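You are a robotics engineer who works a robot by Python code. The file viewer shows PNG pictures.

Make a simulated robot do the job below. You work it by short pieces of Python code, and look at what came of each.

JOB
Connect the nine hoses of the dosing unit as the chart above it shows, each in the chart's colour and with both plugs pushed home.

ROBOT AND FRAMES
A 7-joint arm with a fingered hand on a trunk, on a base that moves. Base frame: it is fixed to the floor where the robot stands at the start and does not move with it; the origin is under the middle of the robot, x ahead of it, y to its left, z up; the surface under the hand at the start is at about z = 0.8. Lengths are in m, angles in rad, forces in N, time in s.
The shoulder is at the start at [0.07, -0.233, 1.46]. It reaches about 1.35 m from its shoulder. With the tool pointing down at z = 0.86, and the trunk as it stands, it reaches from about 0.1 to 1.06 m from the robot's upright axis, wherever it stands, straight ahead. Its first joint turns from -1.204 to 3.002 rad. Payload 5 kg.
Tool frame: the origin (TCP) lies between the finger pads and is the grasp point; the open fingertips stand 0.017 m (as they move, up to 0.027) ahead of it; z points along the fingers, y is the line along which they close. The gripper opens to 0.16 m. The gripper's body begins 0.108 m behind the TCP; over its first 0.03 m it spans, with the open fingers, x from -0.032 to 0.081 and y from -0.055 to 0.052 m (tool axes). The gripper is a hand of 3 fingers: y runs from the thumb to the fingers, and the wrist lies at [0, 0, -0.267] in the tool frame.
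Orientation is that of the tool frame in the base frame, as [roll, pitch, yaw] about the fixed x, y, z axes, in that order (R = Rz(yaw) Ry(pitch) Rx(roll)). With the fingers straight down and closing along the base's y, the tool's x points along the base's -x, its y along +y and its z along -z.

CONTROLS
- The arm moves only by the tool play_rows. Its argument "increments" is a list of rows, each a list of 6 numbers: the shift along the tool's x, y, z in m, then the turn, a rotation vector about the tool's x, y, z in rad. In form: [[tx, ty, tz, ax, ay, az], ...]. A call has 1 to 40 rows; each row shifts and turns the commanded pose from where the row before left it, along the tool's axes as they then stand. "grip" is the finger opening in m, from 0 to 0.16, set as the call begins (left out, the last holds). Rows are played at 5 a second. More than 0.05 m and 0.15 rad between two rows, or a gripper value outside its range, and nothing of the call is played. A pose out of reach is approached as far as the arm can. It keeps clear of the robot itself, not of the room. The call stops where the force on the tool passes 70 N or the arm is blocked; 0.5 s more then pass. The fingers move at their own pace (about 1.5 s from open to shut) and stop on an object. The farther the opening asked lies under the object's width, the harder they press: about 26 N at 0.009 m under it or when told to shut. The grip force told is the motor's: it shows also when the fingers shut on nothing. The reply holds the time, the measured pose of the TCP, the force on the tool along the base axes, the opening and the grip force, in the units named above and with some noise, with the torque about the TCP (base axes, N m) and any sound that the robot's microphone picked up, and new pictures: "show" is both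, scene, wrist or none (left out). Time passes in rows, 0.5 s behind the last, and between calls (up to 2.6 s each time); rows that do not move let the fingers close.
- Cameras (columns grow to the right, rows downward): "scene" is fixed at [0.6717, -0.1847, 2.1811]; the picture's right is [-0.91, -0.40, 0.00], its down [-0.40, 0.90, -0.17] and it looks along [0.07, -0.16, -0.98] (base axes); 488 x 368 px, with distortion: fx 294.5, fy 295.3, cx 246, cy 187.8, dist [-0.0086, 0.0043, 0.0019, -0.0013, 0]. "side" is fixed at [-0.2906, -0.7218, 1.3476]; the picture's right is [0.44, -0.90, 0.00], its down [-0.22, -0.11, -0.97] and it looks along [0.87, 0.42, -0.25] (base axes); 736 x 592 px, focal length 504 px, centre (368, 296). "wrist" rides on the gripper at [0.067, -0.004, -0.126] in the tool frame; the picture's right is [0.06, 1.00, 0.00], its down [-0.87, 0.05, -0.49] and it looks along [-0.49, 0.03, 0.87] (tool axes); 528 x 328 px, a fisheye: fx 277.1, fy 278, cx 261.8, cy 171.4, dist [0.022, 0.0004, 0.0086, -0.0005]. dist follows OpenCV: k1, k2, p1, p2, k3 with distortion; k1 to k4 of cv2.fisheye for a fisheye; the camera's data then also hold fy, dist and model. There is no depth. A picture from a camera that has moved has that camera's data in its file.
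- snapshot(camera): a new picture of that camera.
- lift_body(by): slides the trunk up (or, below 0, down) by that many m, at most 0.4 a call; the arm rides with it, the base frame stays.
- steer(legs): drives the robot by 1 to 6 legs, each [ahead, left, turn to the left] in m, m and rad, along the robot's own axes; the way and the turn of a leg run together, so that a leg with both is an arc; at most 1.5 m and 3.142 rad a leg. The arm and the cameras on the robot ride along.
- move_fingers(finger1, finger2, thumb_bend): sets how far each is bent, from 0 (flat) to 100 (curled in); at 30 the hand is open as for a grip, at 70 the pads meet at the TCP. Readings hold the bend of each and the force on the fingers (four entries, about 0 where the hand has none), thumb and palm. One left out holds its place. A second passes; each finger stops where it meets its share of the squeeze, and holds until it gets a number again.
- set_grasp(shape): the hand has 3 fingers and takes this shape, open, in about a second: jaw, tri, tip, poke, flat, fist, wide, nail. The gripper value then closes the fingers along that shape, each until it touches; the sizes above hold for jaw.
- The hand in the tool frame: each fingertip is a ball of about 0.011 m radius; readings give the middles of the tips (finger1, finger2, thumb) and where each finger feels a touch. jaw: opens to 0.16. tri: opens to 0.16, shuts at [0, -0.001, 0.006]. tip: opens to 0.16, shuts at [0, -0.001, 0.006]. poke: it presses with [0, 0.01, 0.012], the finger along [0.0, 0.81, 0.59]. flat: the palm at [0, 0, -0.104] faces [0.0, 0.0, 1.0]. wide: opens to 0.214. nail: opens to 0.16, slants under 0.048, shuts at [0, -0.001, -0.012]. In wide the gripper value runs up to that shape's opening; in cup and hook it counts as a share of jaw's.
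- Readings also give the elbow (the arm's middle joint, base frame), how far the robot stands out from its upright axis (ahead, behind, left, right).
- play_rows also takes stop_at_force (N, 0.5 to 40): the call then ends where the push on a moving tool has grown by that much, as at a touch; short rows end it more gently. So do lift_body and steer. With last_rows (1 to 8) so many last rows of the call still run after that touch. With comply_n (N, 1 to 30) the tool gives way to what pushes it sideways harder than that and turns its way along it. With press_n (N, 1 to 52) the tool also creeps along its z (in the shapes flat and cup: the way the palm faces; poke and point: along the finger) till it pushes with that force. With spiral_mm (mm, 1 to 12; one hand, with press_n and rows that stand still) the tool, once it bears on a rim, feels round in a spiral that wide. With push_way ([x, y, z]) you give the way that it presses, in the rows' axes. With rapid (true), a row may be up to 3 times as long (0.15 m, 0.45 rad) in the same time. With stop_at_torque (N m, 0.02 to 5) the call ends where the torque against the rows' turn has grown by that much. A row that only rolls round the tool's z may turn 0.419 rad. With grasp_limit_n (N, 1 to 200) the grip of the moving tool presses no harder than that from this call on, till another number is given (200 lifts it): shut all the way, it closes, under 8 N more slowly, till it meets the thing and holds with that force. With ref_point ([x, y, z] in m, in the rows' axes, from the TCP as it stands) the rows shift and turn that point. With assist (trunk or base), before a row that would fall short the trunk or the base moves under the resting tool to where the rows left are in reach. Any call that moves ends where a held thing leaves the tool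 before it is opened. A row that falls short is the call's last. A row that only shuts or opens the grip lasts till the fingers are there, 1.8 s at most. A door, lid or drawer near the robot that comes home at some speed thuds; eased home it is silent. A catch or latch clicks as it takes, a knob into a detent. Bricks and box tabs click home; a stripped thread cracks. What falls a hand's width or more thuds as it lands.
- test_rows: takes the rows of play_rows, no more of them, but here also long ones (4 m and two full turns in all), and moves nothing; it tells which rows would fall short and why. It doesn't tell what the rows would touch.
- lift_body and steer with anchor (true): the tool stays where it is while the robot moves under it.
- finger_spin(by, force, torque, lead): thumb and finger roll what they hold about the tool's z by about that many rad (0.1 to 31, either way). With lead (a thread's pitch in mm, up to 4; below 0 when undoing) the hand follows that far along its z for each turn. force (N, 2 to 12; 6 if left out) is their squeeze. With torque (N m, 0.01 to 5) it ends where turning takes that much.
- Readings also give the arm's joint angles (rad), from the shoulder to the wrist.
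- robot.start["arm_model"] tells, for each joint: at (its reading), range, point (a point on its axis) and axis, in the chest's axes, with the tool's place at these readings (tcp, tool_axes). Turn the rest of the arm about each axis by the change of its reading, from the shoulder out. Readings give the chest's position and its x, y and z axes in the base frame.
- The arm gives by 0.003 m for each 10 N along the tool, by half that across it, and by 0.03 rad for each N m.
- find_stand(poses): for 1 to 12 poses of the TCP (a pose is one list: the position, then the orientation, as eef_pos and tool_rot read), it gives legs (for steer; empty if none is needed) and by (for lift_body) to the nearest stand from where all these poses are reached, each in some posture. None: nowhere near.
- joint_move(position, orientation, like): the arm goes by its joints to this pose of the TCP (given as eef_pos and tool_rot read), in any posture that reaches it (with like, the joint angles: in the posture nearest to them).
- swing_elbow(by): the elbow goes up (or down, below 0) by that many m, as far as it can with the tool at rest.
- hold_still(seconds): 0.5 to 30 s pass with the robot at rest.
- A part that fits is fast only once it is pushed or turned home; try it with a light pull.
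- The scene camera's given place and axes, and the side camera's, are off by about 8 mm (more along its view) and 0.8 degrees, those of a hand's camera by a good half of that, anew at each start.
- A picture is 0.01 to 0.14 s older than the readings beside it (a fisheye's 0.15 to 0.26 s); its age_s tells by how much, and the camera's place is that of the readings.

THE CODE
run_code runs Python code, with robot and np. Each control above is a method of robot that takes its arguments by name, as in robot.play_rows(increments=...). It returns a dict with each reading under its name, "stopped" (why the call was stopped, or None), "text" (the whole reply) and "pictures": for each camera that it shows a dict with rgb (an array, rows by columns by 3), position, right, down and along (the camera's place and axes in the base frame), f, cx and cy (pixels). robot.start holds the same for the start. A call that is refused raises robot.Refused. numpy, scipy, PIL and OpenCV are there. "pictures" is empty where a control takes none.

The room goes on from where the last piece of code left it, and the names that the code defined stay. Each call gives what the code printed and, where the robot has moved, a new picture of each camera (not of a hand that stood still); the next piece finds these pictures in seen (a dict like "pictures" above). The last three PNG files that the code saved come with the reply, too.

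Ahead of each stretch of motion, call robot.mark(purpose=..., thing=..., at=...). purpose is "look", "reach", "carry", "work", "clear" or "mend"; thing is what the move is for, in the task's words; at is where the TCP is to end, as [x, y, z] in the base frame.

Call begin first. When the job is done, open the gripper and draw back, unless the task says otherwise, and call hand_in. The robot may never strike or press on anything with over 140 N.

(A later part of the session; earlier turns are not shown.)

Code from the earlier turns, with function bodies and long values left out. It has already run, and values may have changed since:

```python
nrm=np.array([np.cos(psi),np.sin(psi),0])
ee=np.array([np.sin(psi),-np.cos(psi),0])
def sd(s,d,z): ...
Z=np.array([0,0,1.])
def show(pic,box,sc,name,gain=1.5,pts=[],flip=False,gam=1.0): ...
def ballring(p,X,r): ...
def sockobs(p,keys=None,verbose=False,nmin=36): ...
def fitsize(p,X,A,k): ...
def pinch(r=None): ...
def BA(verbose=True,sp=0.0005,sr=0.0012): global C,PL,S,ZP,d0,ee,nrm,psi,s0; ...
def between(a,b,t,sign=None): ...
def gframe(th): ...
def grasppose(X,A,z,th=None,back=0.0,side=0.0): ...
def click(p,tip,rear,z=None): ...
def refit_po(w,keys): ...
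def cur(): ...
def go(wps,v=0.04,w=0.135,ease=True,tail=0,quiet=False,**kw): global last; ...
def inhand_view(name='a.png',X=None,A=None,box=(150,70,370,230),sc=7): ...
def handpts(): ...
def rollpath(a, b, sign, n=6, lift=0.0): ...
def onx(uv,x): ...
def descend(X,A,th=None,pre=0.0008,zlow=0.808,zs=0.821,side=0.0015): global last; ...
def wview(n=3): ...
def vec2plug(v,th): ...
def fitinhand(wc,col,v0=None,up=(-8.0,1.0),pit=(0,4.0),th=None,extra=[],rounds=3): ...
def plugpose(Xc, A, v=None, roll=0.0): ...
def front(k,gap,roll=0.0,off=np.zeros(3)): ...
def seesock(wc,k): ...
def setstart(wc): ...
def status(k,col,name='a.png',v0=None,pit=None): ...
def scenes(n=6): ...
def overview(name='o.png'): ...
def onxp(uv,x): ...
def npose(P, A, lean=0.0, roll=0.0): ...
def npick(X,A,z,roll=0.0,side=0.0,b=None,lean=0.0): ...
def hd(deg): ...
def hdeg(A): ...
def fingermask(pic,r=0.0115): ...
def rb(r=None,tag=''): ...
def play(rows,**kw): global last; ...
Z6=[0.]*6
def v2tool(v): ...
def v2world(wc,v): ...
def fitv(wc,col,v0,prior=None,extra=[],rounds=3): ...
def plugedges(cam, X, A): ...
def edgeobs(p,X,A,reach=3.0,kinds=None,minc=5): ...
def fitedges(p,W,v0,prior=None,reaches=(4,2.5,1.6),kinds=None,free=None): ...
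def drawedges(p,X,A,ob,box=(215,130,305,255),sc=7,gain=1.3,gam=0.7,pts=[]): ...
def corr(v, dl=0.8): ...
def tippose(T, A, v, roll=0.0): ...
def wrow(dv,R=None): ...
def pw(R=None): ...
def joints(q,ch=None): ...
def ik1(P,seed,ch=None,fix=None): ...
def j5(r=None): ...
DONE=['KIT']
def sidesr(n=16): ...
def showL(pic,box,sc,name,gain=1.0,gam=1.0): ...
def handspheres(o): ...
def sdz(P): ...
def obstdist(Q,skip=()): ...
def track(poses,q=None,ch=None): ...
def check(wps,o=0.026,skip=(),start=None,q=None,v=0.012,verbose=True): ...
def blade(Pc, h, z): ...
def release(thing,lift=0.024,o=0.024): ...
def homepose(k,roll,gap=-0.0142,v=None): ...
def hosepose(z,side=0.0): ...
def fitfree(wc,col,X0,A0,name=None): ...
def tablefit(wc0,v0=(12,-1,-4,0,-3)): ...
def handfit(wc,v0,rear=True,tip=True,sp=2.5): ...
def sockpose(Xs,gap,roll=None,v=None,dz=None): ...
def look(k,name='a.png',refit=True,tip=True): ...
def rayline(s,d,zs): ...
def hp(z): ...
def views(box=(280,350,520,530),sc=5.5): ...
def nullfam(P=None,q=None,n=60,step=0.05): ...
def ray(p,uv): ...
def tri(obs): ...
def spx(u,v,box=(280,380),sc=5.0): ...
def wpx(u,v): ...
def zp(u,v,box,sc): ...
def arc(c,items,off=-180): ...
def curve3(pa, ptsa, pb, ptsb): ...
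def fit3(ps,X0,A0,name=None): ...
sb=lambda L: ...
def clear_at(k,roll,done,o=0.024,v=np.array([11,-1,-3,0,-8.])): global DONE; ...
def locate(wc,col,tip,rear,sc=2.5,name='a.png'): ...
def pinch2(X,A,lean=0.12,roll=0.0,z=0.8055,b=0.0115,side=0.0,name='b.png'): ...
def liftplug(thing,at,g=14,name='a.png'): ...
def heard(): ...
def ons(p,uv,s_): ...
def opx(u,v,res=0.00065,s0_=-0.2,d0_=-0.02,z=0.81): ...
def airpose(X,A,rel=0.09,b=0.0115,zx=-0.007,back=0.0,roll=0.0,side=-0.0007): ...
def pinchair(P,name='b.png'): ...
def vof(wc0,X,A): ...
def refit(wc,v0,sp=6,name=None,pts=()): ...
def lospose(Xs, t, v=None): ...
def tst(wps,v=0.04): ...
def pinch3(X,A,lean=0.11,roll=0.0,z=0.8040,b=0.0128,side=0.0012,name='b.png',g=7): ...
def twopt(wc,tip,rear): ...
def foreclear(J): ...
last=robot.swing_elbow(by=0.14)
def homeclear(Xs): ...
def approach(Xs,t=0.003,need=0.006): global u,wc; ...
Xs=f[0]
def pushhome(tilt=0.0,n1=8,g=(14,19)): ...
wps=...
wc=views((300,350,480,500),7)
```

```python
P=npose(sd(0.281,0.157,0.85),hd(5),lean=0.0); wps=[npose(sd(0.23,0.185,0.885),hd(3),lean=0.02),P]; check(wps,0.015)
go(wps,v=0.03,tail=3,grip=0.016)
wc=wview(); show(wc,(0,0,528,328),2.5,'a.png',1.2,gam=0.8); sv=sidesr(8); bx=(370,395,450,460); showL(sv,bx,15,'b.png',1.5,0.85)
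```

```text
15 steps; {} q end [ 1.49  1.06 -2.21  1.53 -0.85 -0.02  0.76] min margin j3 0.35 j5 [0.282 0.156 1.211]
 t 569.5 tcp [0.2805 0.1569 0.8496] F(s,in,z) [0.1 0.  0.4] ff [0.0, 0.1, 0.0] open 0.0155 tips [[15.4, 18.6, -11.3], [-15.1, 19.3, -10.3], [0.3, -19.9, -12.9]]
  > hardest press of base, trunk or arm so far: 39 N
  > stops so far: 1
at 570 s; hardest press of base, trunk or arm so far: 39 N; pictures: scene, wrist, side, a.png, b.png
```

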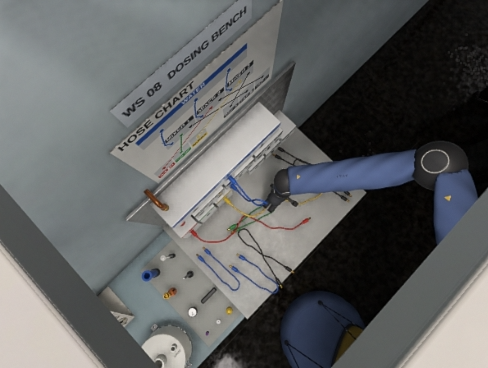

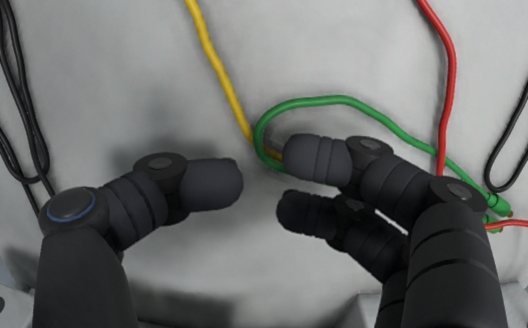

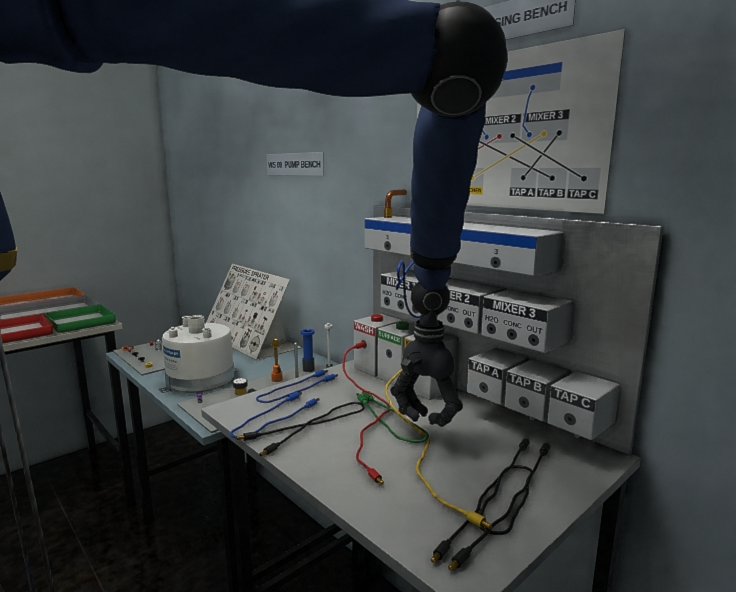

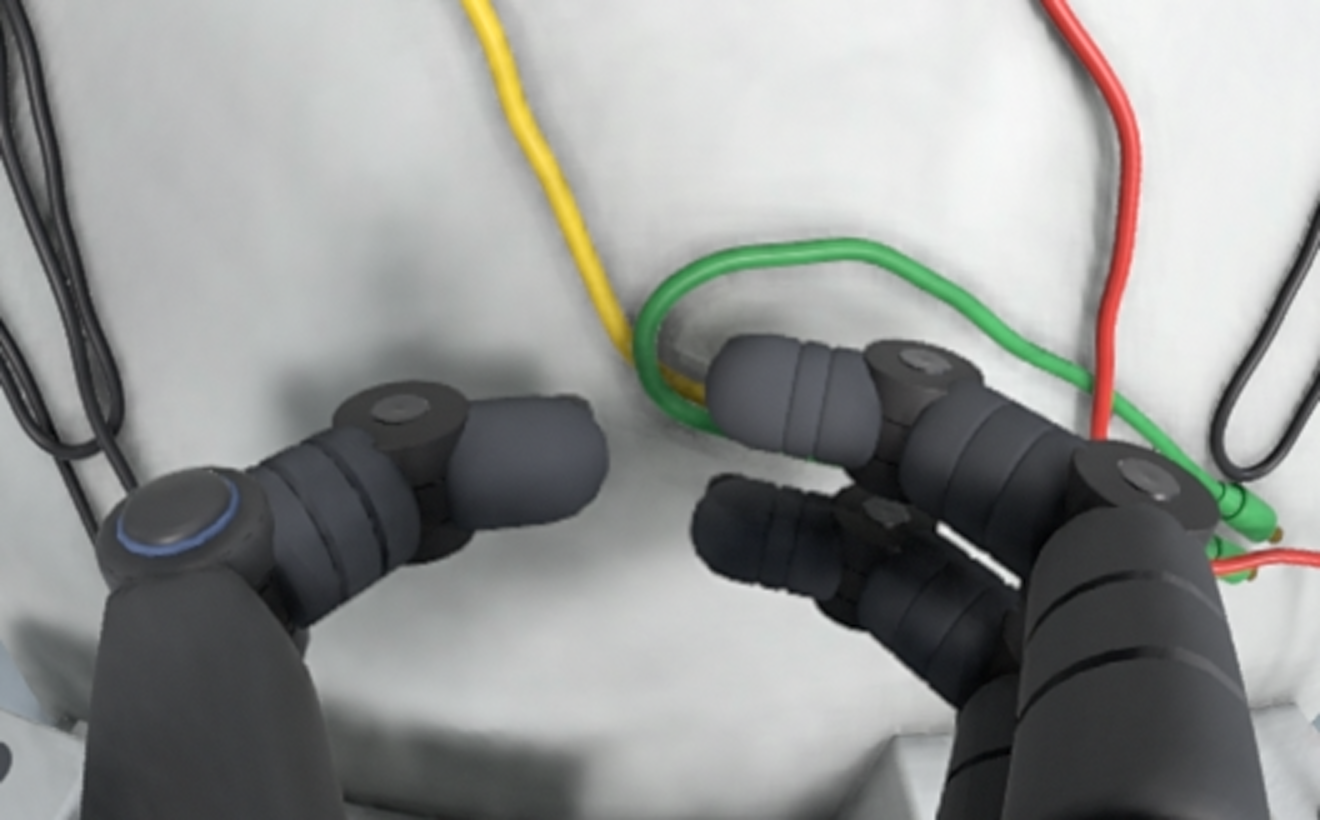

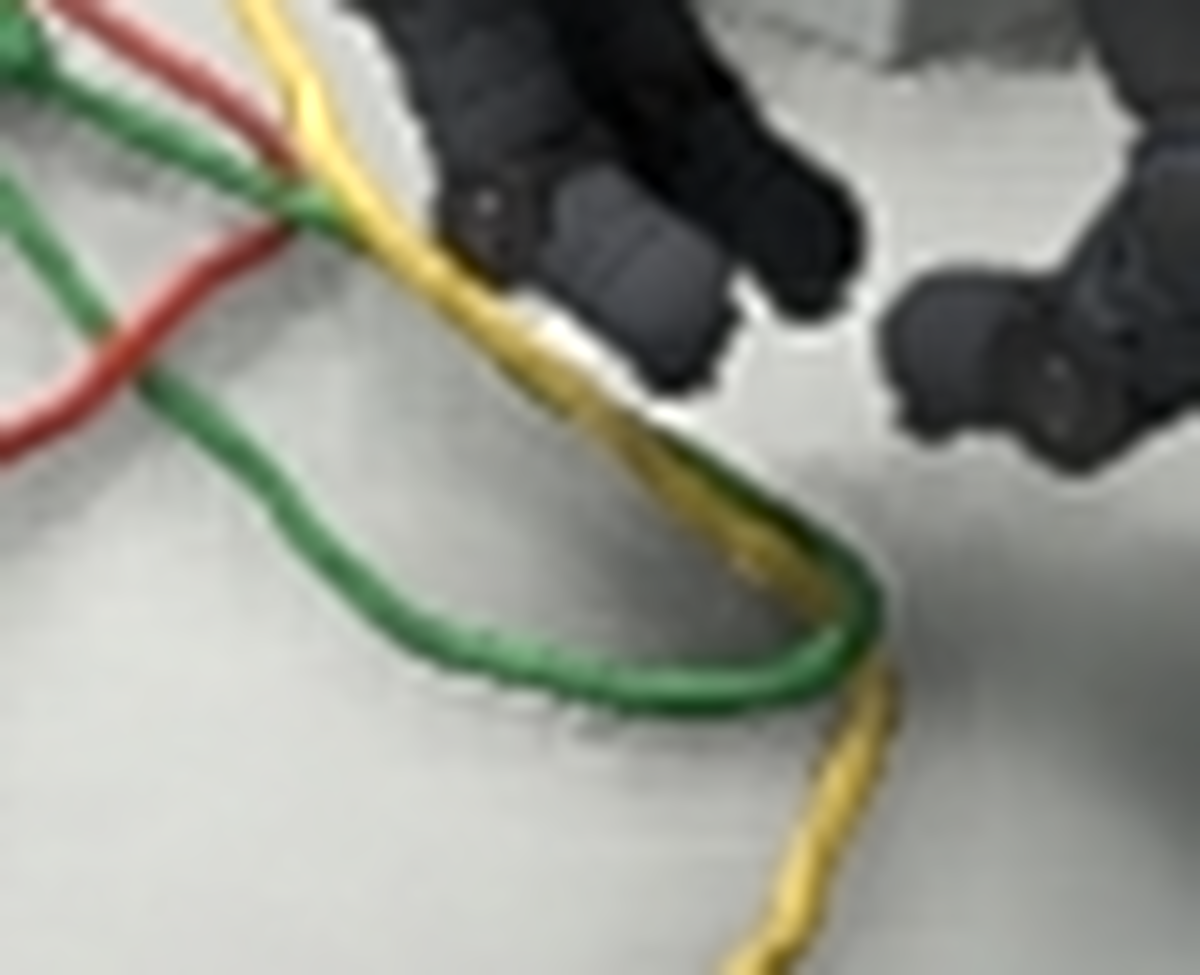

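```python
gw=[wpx(*p) for p in [(720,425),(680,408),(652,378),(647,335),(660,300),(700,268),(760,255),(850,247),(900,262),(960,300),(1020,345),(1090,380)]]
gs=[zp(*p,bx,15) for p in [(720,485),(800,540),(860,600),(840,655),(780,685),(680,692),(560,670),(440,640),(330,560)]]
G_=curve3(wc,gw,sv,gs)
print('Y'); yw=[wpx(*p) for p in [(700,392),(665,378),(625,340),(585,255),(550,175),(515,105),(478,0)]]
Y_=curve3(wc,yw,sv,[zp(*p,bx,15) for p in [(760,555),(810,600),(872,690),(830,790),(795,900)]])
```

```text
[0.2806 0.1824 0.8442] 0.22
[0.2801 0.1648 0.8292] 0.08
[0.2704 0.14   0.8067] 3.37
[0.2787 0.1537 0.8067] 0.2
[0.2792 0.1669 0.8073] 0.27
[0.2714 0.1791 0.8076] 0.44
[0.2551 0.186  0.8067] 0.49
[0.2359 0.1903 0.8049] 0.34
[0.2095 0.1859 0.8049] 0.3
Y
[0.2971 0.1927 0.8442] 0.19
[0.2699 0.1503 0.8103] 0.26
[0.2869 0.1564 0.8058] 3.71
[0.2972 0.1767 0.8028] 0.06
[0.3099 0.198  0.8004] 0.09
at 570 s; hardest press of base, trunk or arm so far: 39 N; pictures: none, as the robot has not moved
```

```python
X=sd(0.249,0.1872,0.806); A=hd(102); setstart(wc)
wps=[npose(sd(0.262,0.178,0.838),hd(60)),npose(sd(0.25,0.187,0.822),hd(100))]
check(wps,0.015)
go(wps,v=0.02,tail=3)
wc=wview(); show(wc,(0,0,528,328),2.5,'a.png',1.2,gam=0.8,pts=[X,G_[5],G_[6],G_[7],G_[8]])
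```

```text
17 steps; {'table': (22, 'thumb', 16)} q end [ 1.57  0.98 -2.42  1.59 -0.72 -0.02 -0.76] min margin j3 0.14 j5 [0.251 0.185 1.183]
 t 573.2 tcp [0.25   0.1848 0.8217] F(s,in,z) [-0.1 -0.1  0.1] ff [0.1, 0.1, 0.0] open 0.0155 tips [[15.4, 18.6, -11.3], [-15.1, 19.3, -10.3], [0.3, -19.9, -12.9]]
  > hardest press of base, trunk or arm so far: 39 N
  > stops so far: 1
at 573 s; hardest press of base, trunk or arm so far: 39 N; pictures: scene, wrist, side, a.png
```

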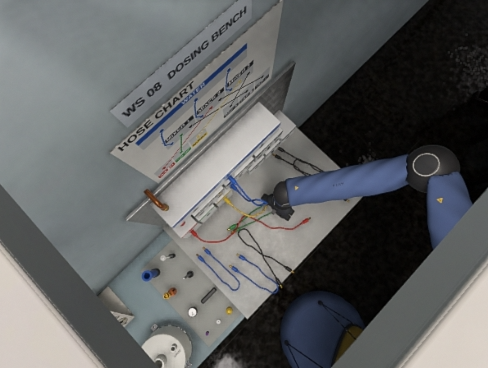

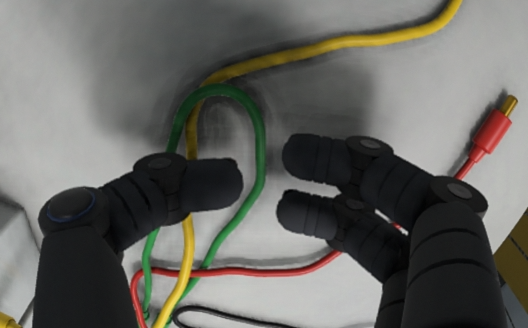

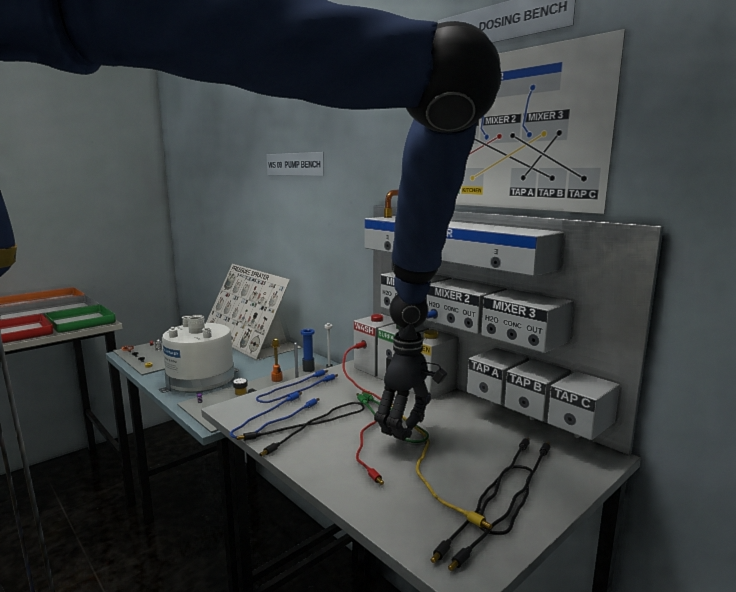

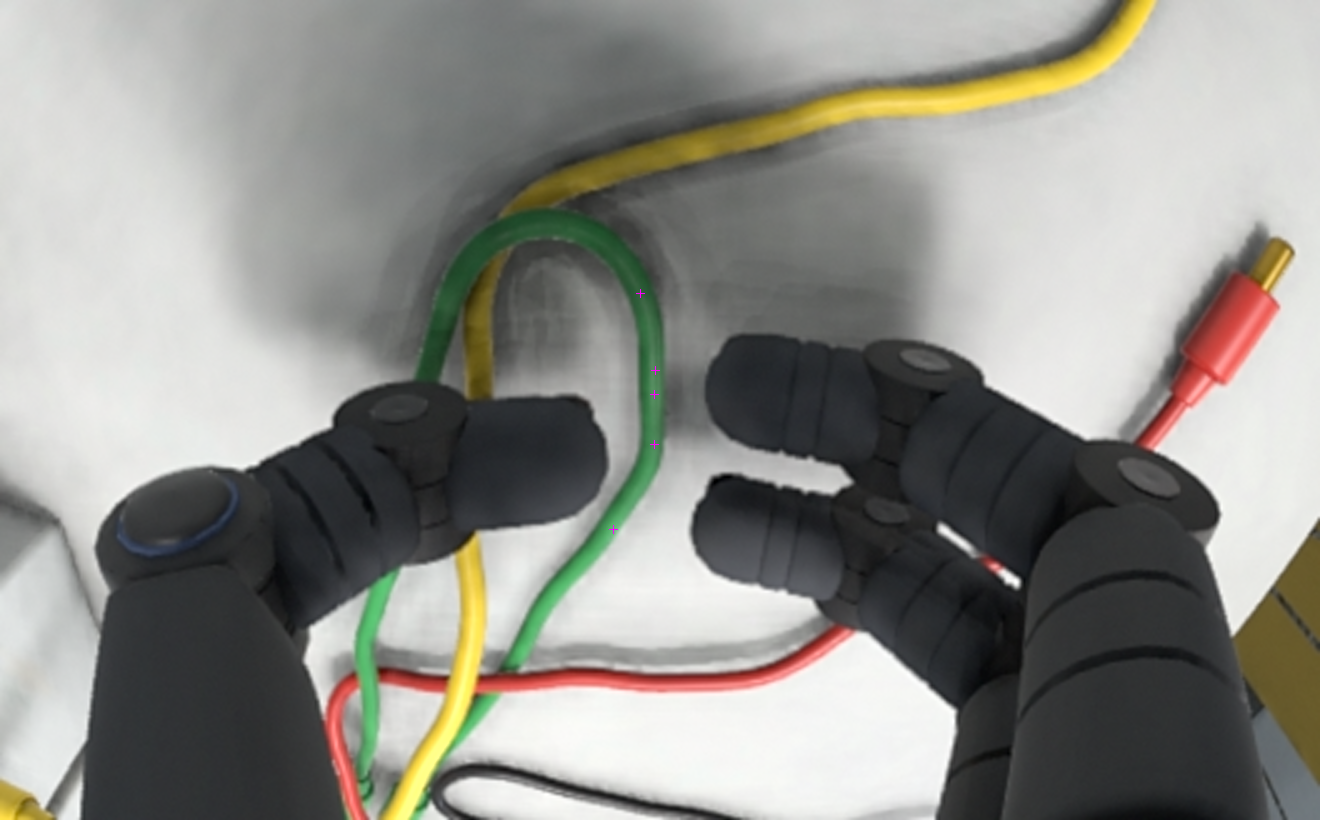

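```python
setstart(wc); P=npose(sd(0.2495,0.1868,0.8022),hd(101),roll=-0.05)
go([P],v=0.01,tail=1,stop_at_force=4)
play([Z6]*5,grip=0.0,grasp_limit_n=10)
wc=wview(); show(wc,(185,90,335,260),6,'a.png',1.5,gam=0.7)
```

```text
t 574.6 tcp [0.2497 0.1873 0.7999] F(s,in,z) [-0.1  0.9  1.2] ff [0.1, 0.0, 0.0] open 0.0155 tips [[15.4, 18.6, -11.3], [-15.1, 19.3, -10.3], [0.3, -19.9, -12.9]]
  > hardest press of base, trunk or arm so far: 39 N
  > stops so far: 1
 t 576.4 tcp [0.2495 0.1872 0.8002] F(s,in,z) [ 0.2 -0.1  0.8] ff [0.1, 0.0, 0.0] open 0.0 tips [[14.8, 6.9, -11.6], [-15.2, 7.3, -10.7], [-0.2, -10.6, -12.5]]
  > hardest press of base, trunk or arm so far: 39 N
  > stops so far: 1
at 578 s; hardest press of base, trunk or arm so far: 39 N; pictures: scene, wrist, side, a.png
```

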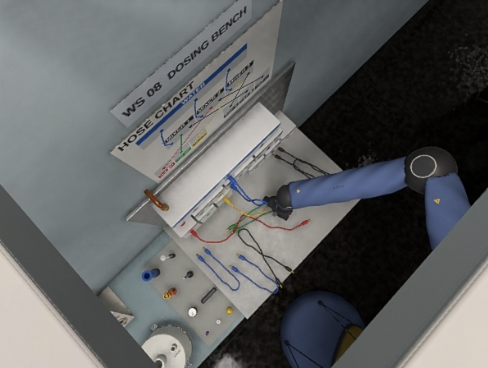

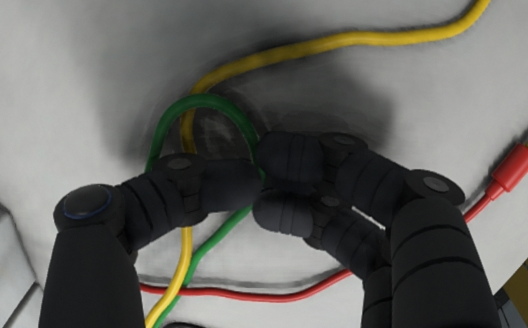

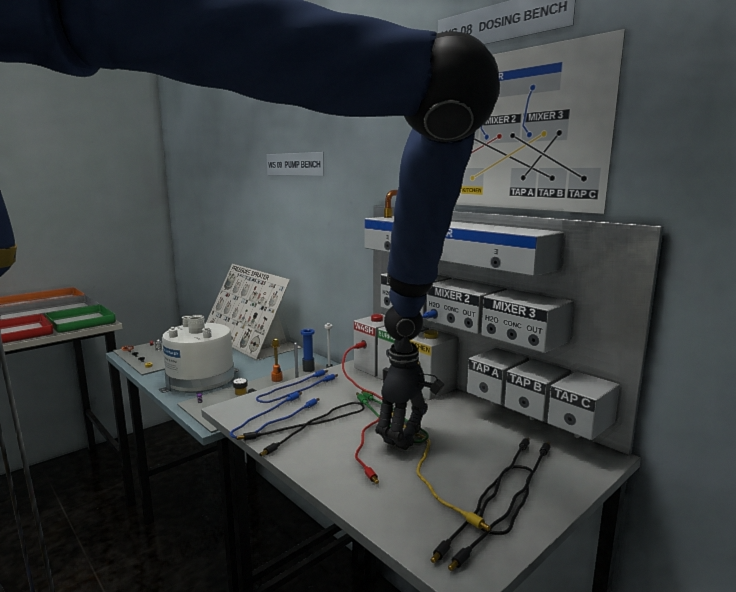

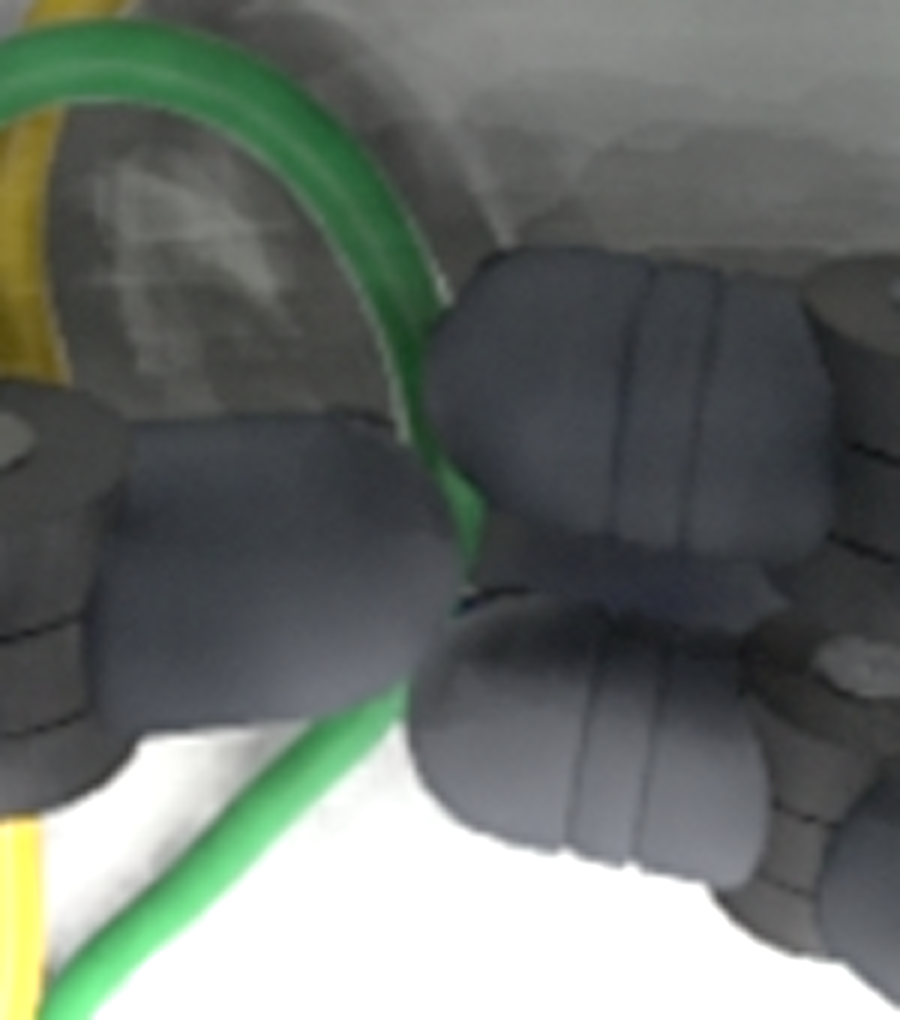

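```python
robot.mark(purpose='carry',thing='green hose, out from under the red and yellow hoses',at=[float(x) for x in sd(0.40,0.18,1.02)])
play([Z6,wrow(Z*0.005),wrow(Z*0.01+ee*0.003),wrow(Z*0.012+ee*0.008),wrow(Z*0.01+ee*0.01),Z6,Z6])
wc=wview(); show(wc,(0,0,528,328),2.5,'a.png',1.2,gam=0.8); sv=sidesr(4); showL(sv,(330,360,480,490),8,'b.png',1.5,0.85)
```

```text
t 579.8 tcp [0.271  0.1878 0.8373] F(s,in,z) [ 0.1 -0.1 -0.2] ff [0.0, 0.0, 0.1] open 0.0 tips [[14.8, 6.9, -11.6], [-15.2, 7.3, -10.7], [-0.2, -10.6, -12.5]]
  > hardest press of base, trunk or arm so far: 39 N
  > stops so far: 1
at 580 s; hardest press of base, trunk or arm so far: 39 N; pictures: scene, wrist, side, a.png, b.png
```

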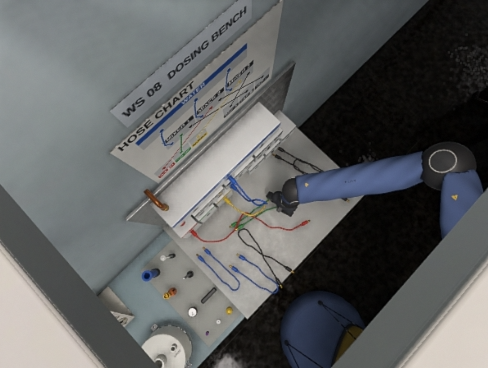

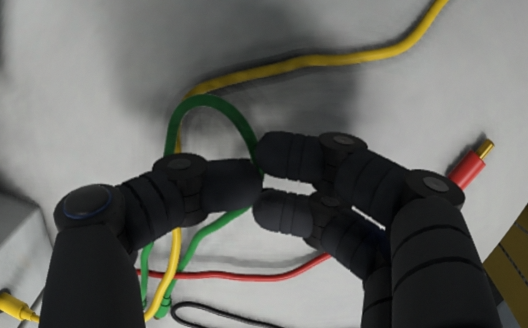

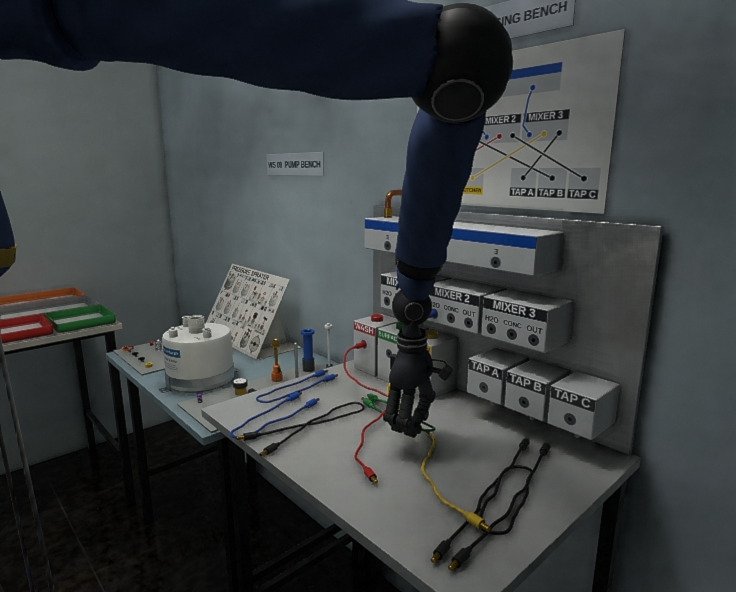

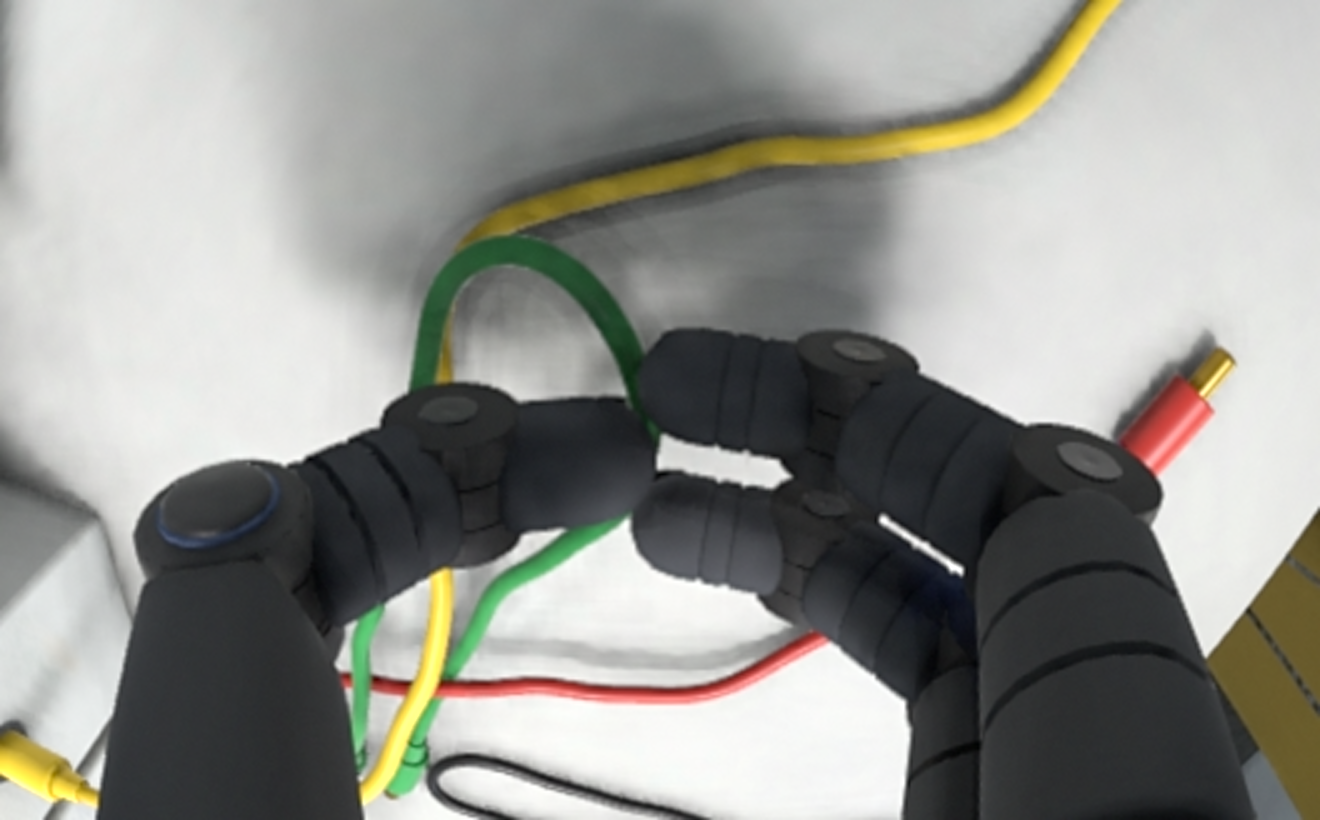

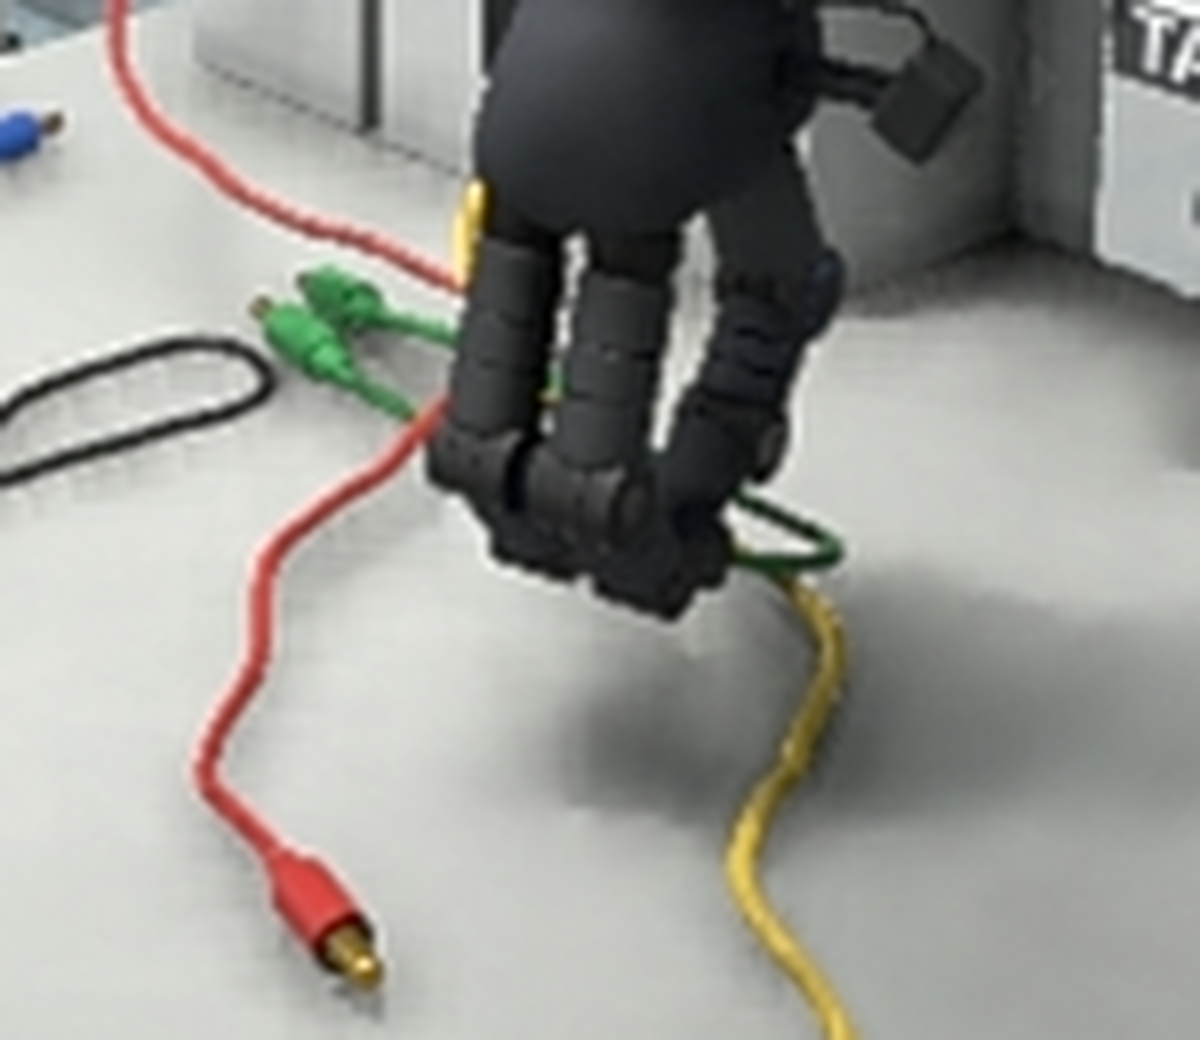

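```python
setstart(wc)
wps=[npose(sd(0.33,0.165,0.862),hd(97)),npose(sd(0.41,0.155,0.90),hd(92)),npose(sd(0.45,0.16,0.935),hd(90))]
check(wps,0.0); print(tst(wps))
go(wps,v=0.016,tail=3)
wc=views((330,340,560,540),5.2)
```

```text
18 steps; {} q end [ 1.54  1.33 -2.09  1.51 -1.03  0.02 -1.01] min margin j5 0.44 j5 [0.448 0.161 1.296]
every row is in reach
 t 583.7 tcp [0.4508 0.1608 0.936 ] F(s,in,z) [-0.3 -0.1 -0.4] ff [0.0, 0.1, 0.0] open 0.0 tips [[14.4, 6.1, -11.6], [-15.2, 7.3, -10.7], [0.1, -11.5, -13.2]]
  > hardest press of base, trunk or arm so far: 39 N
  > stops so far: 1
at 584 s; hardest press of base, trunk or arm so far: 39 N; pictures: scene, wrist, side, a.png, b.png, c.png
```

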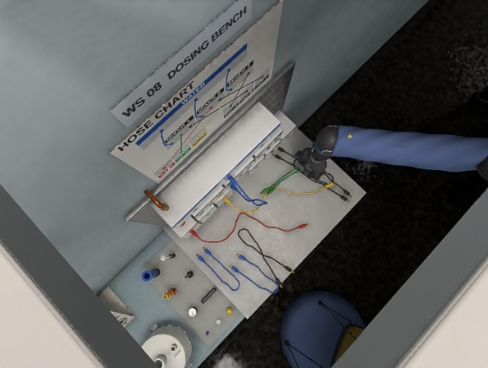

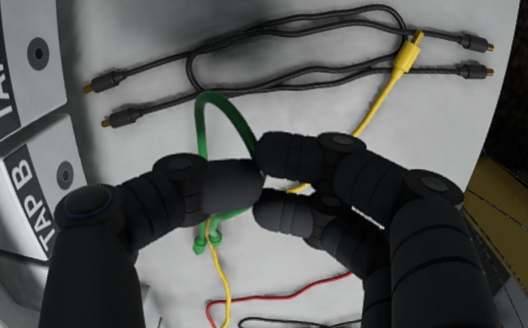

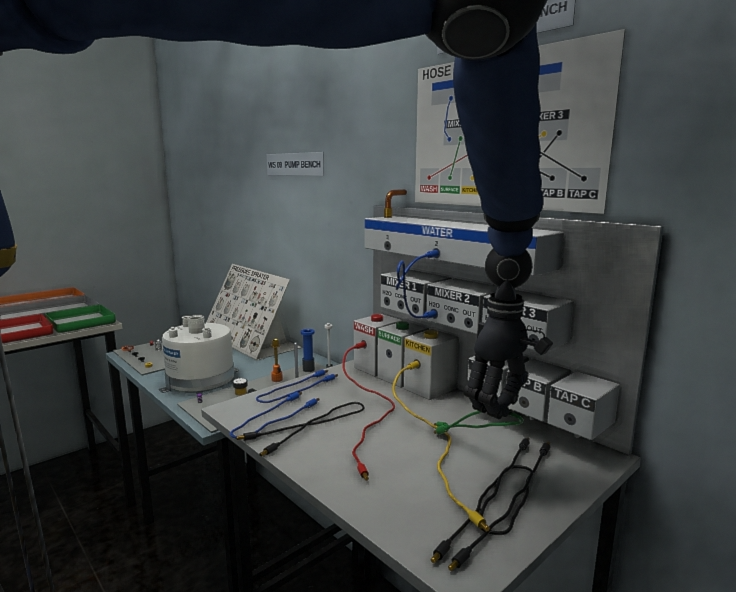

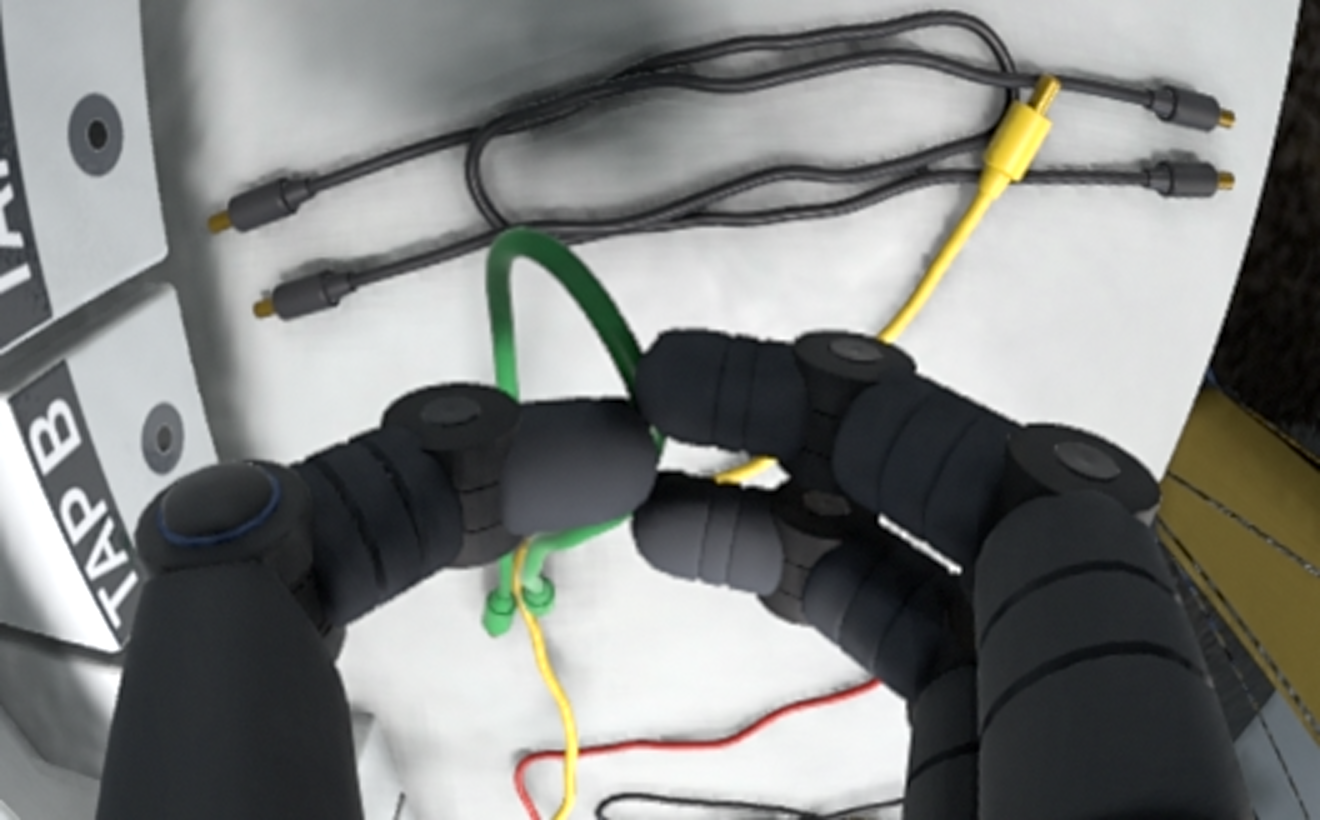

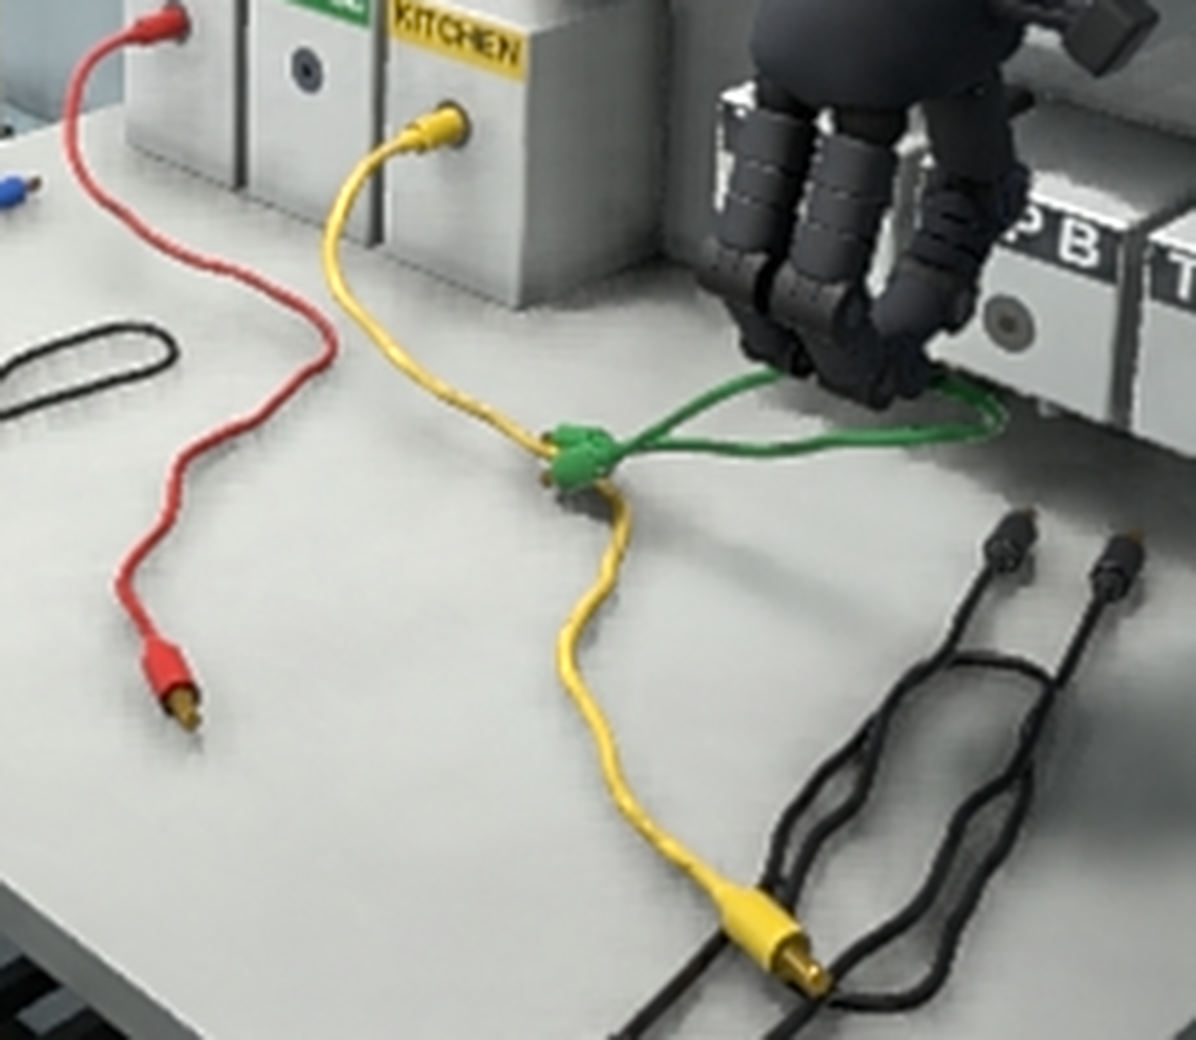

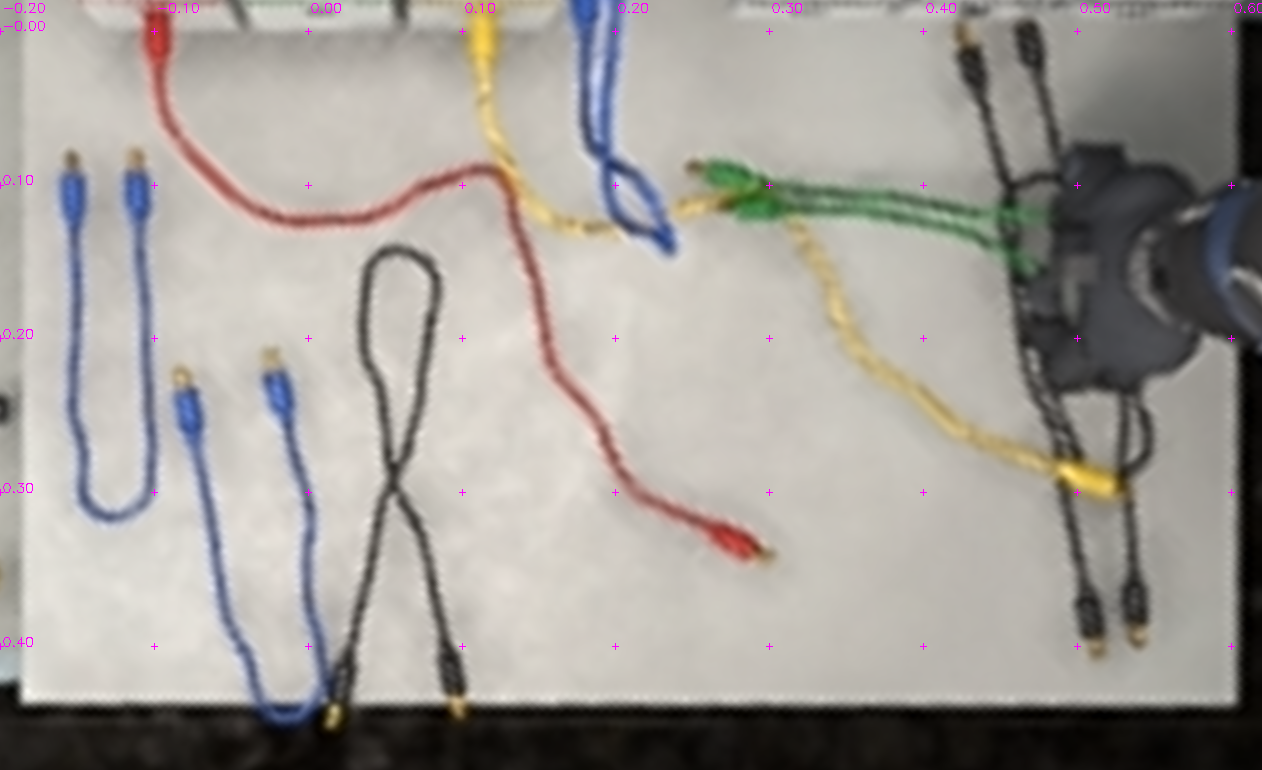

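```python
wc=views()
```

```text
at 584 s; hardest press of base, trunk or arm so far: 39 N; pictures: a.png, b.png, c.png
```

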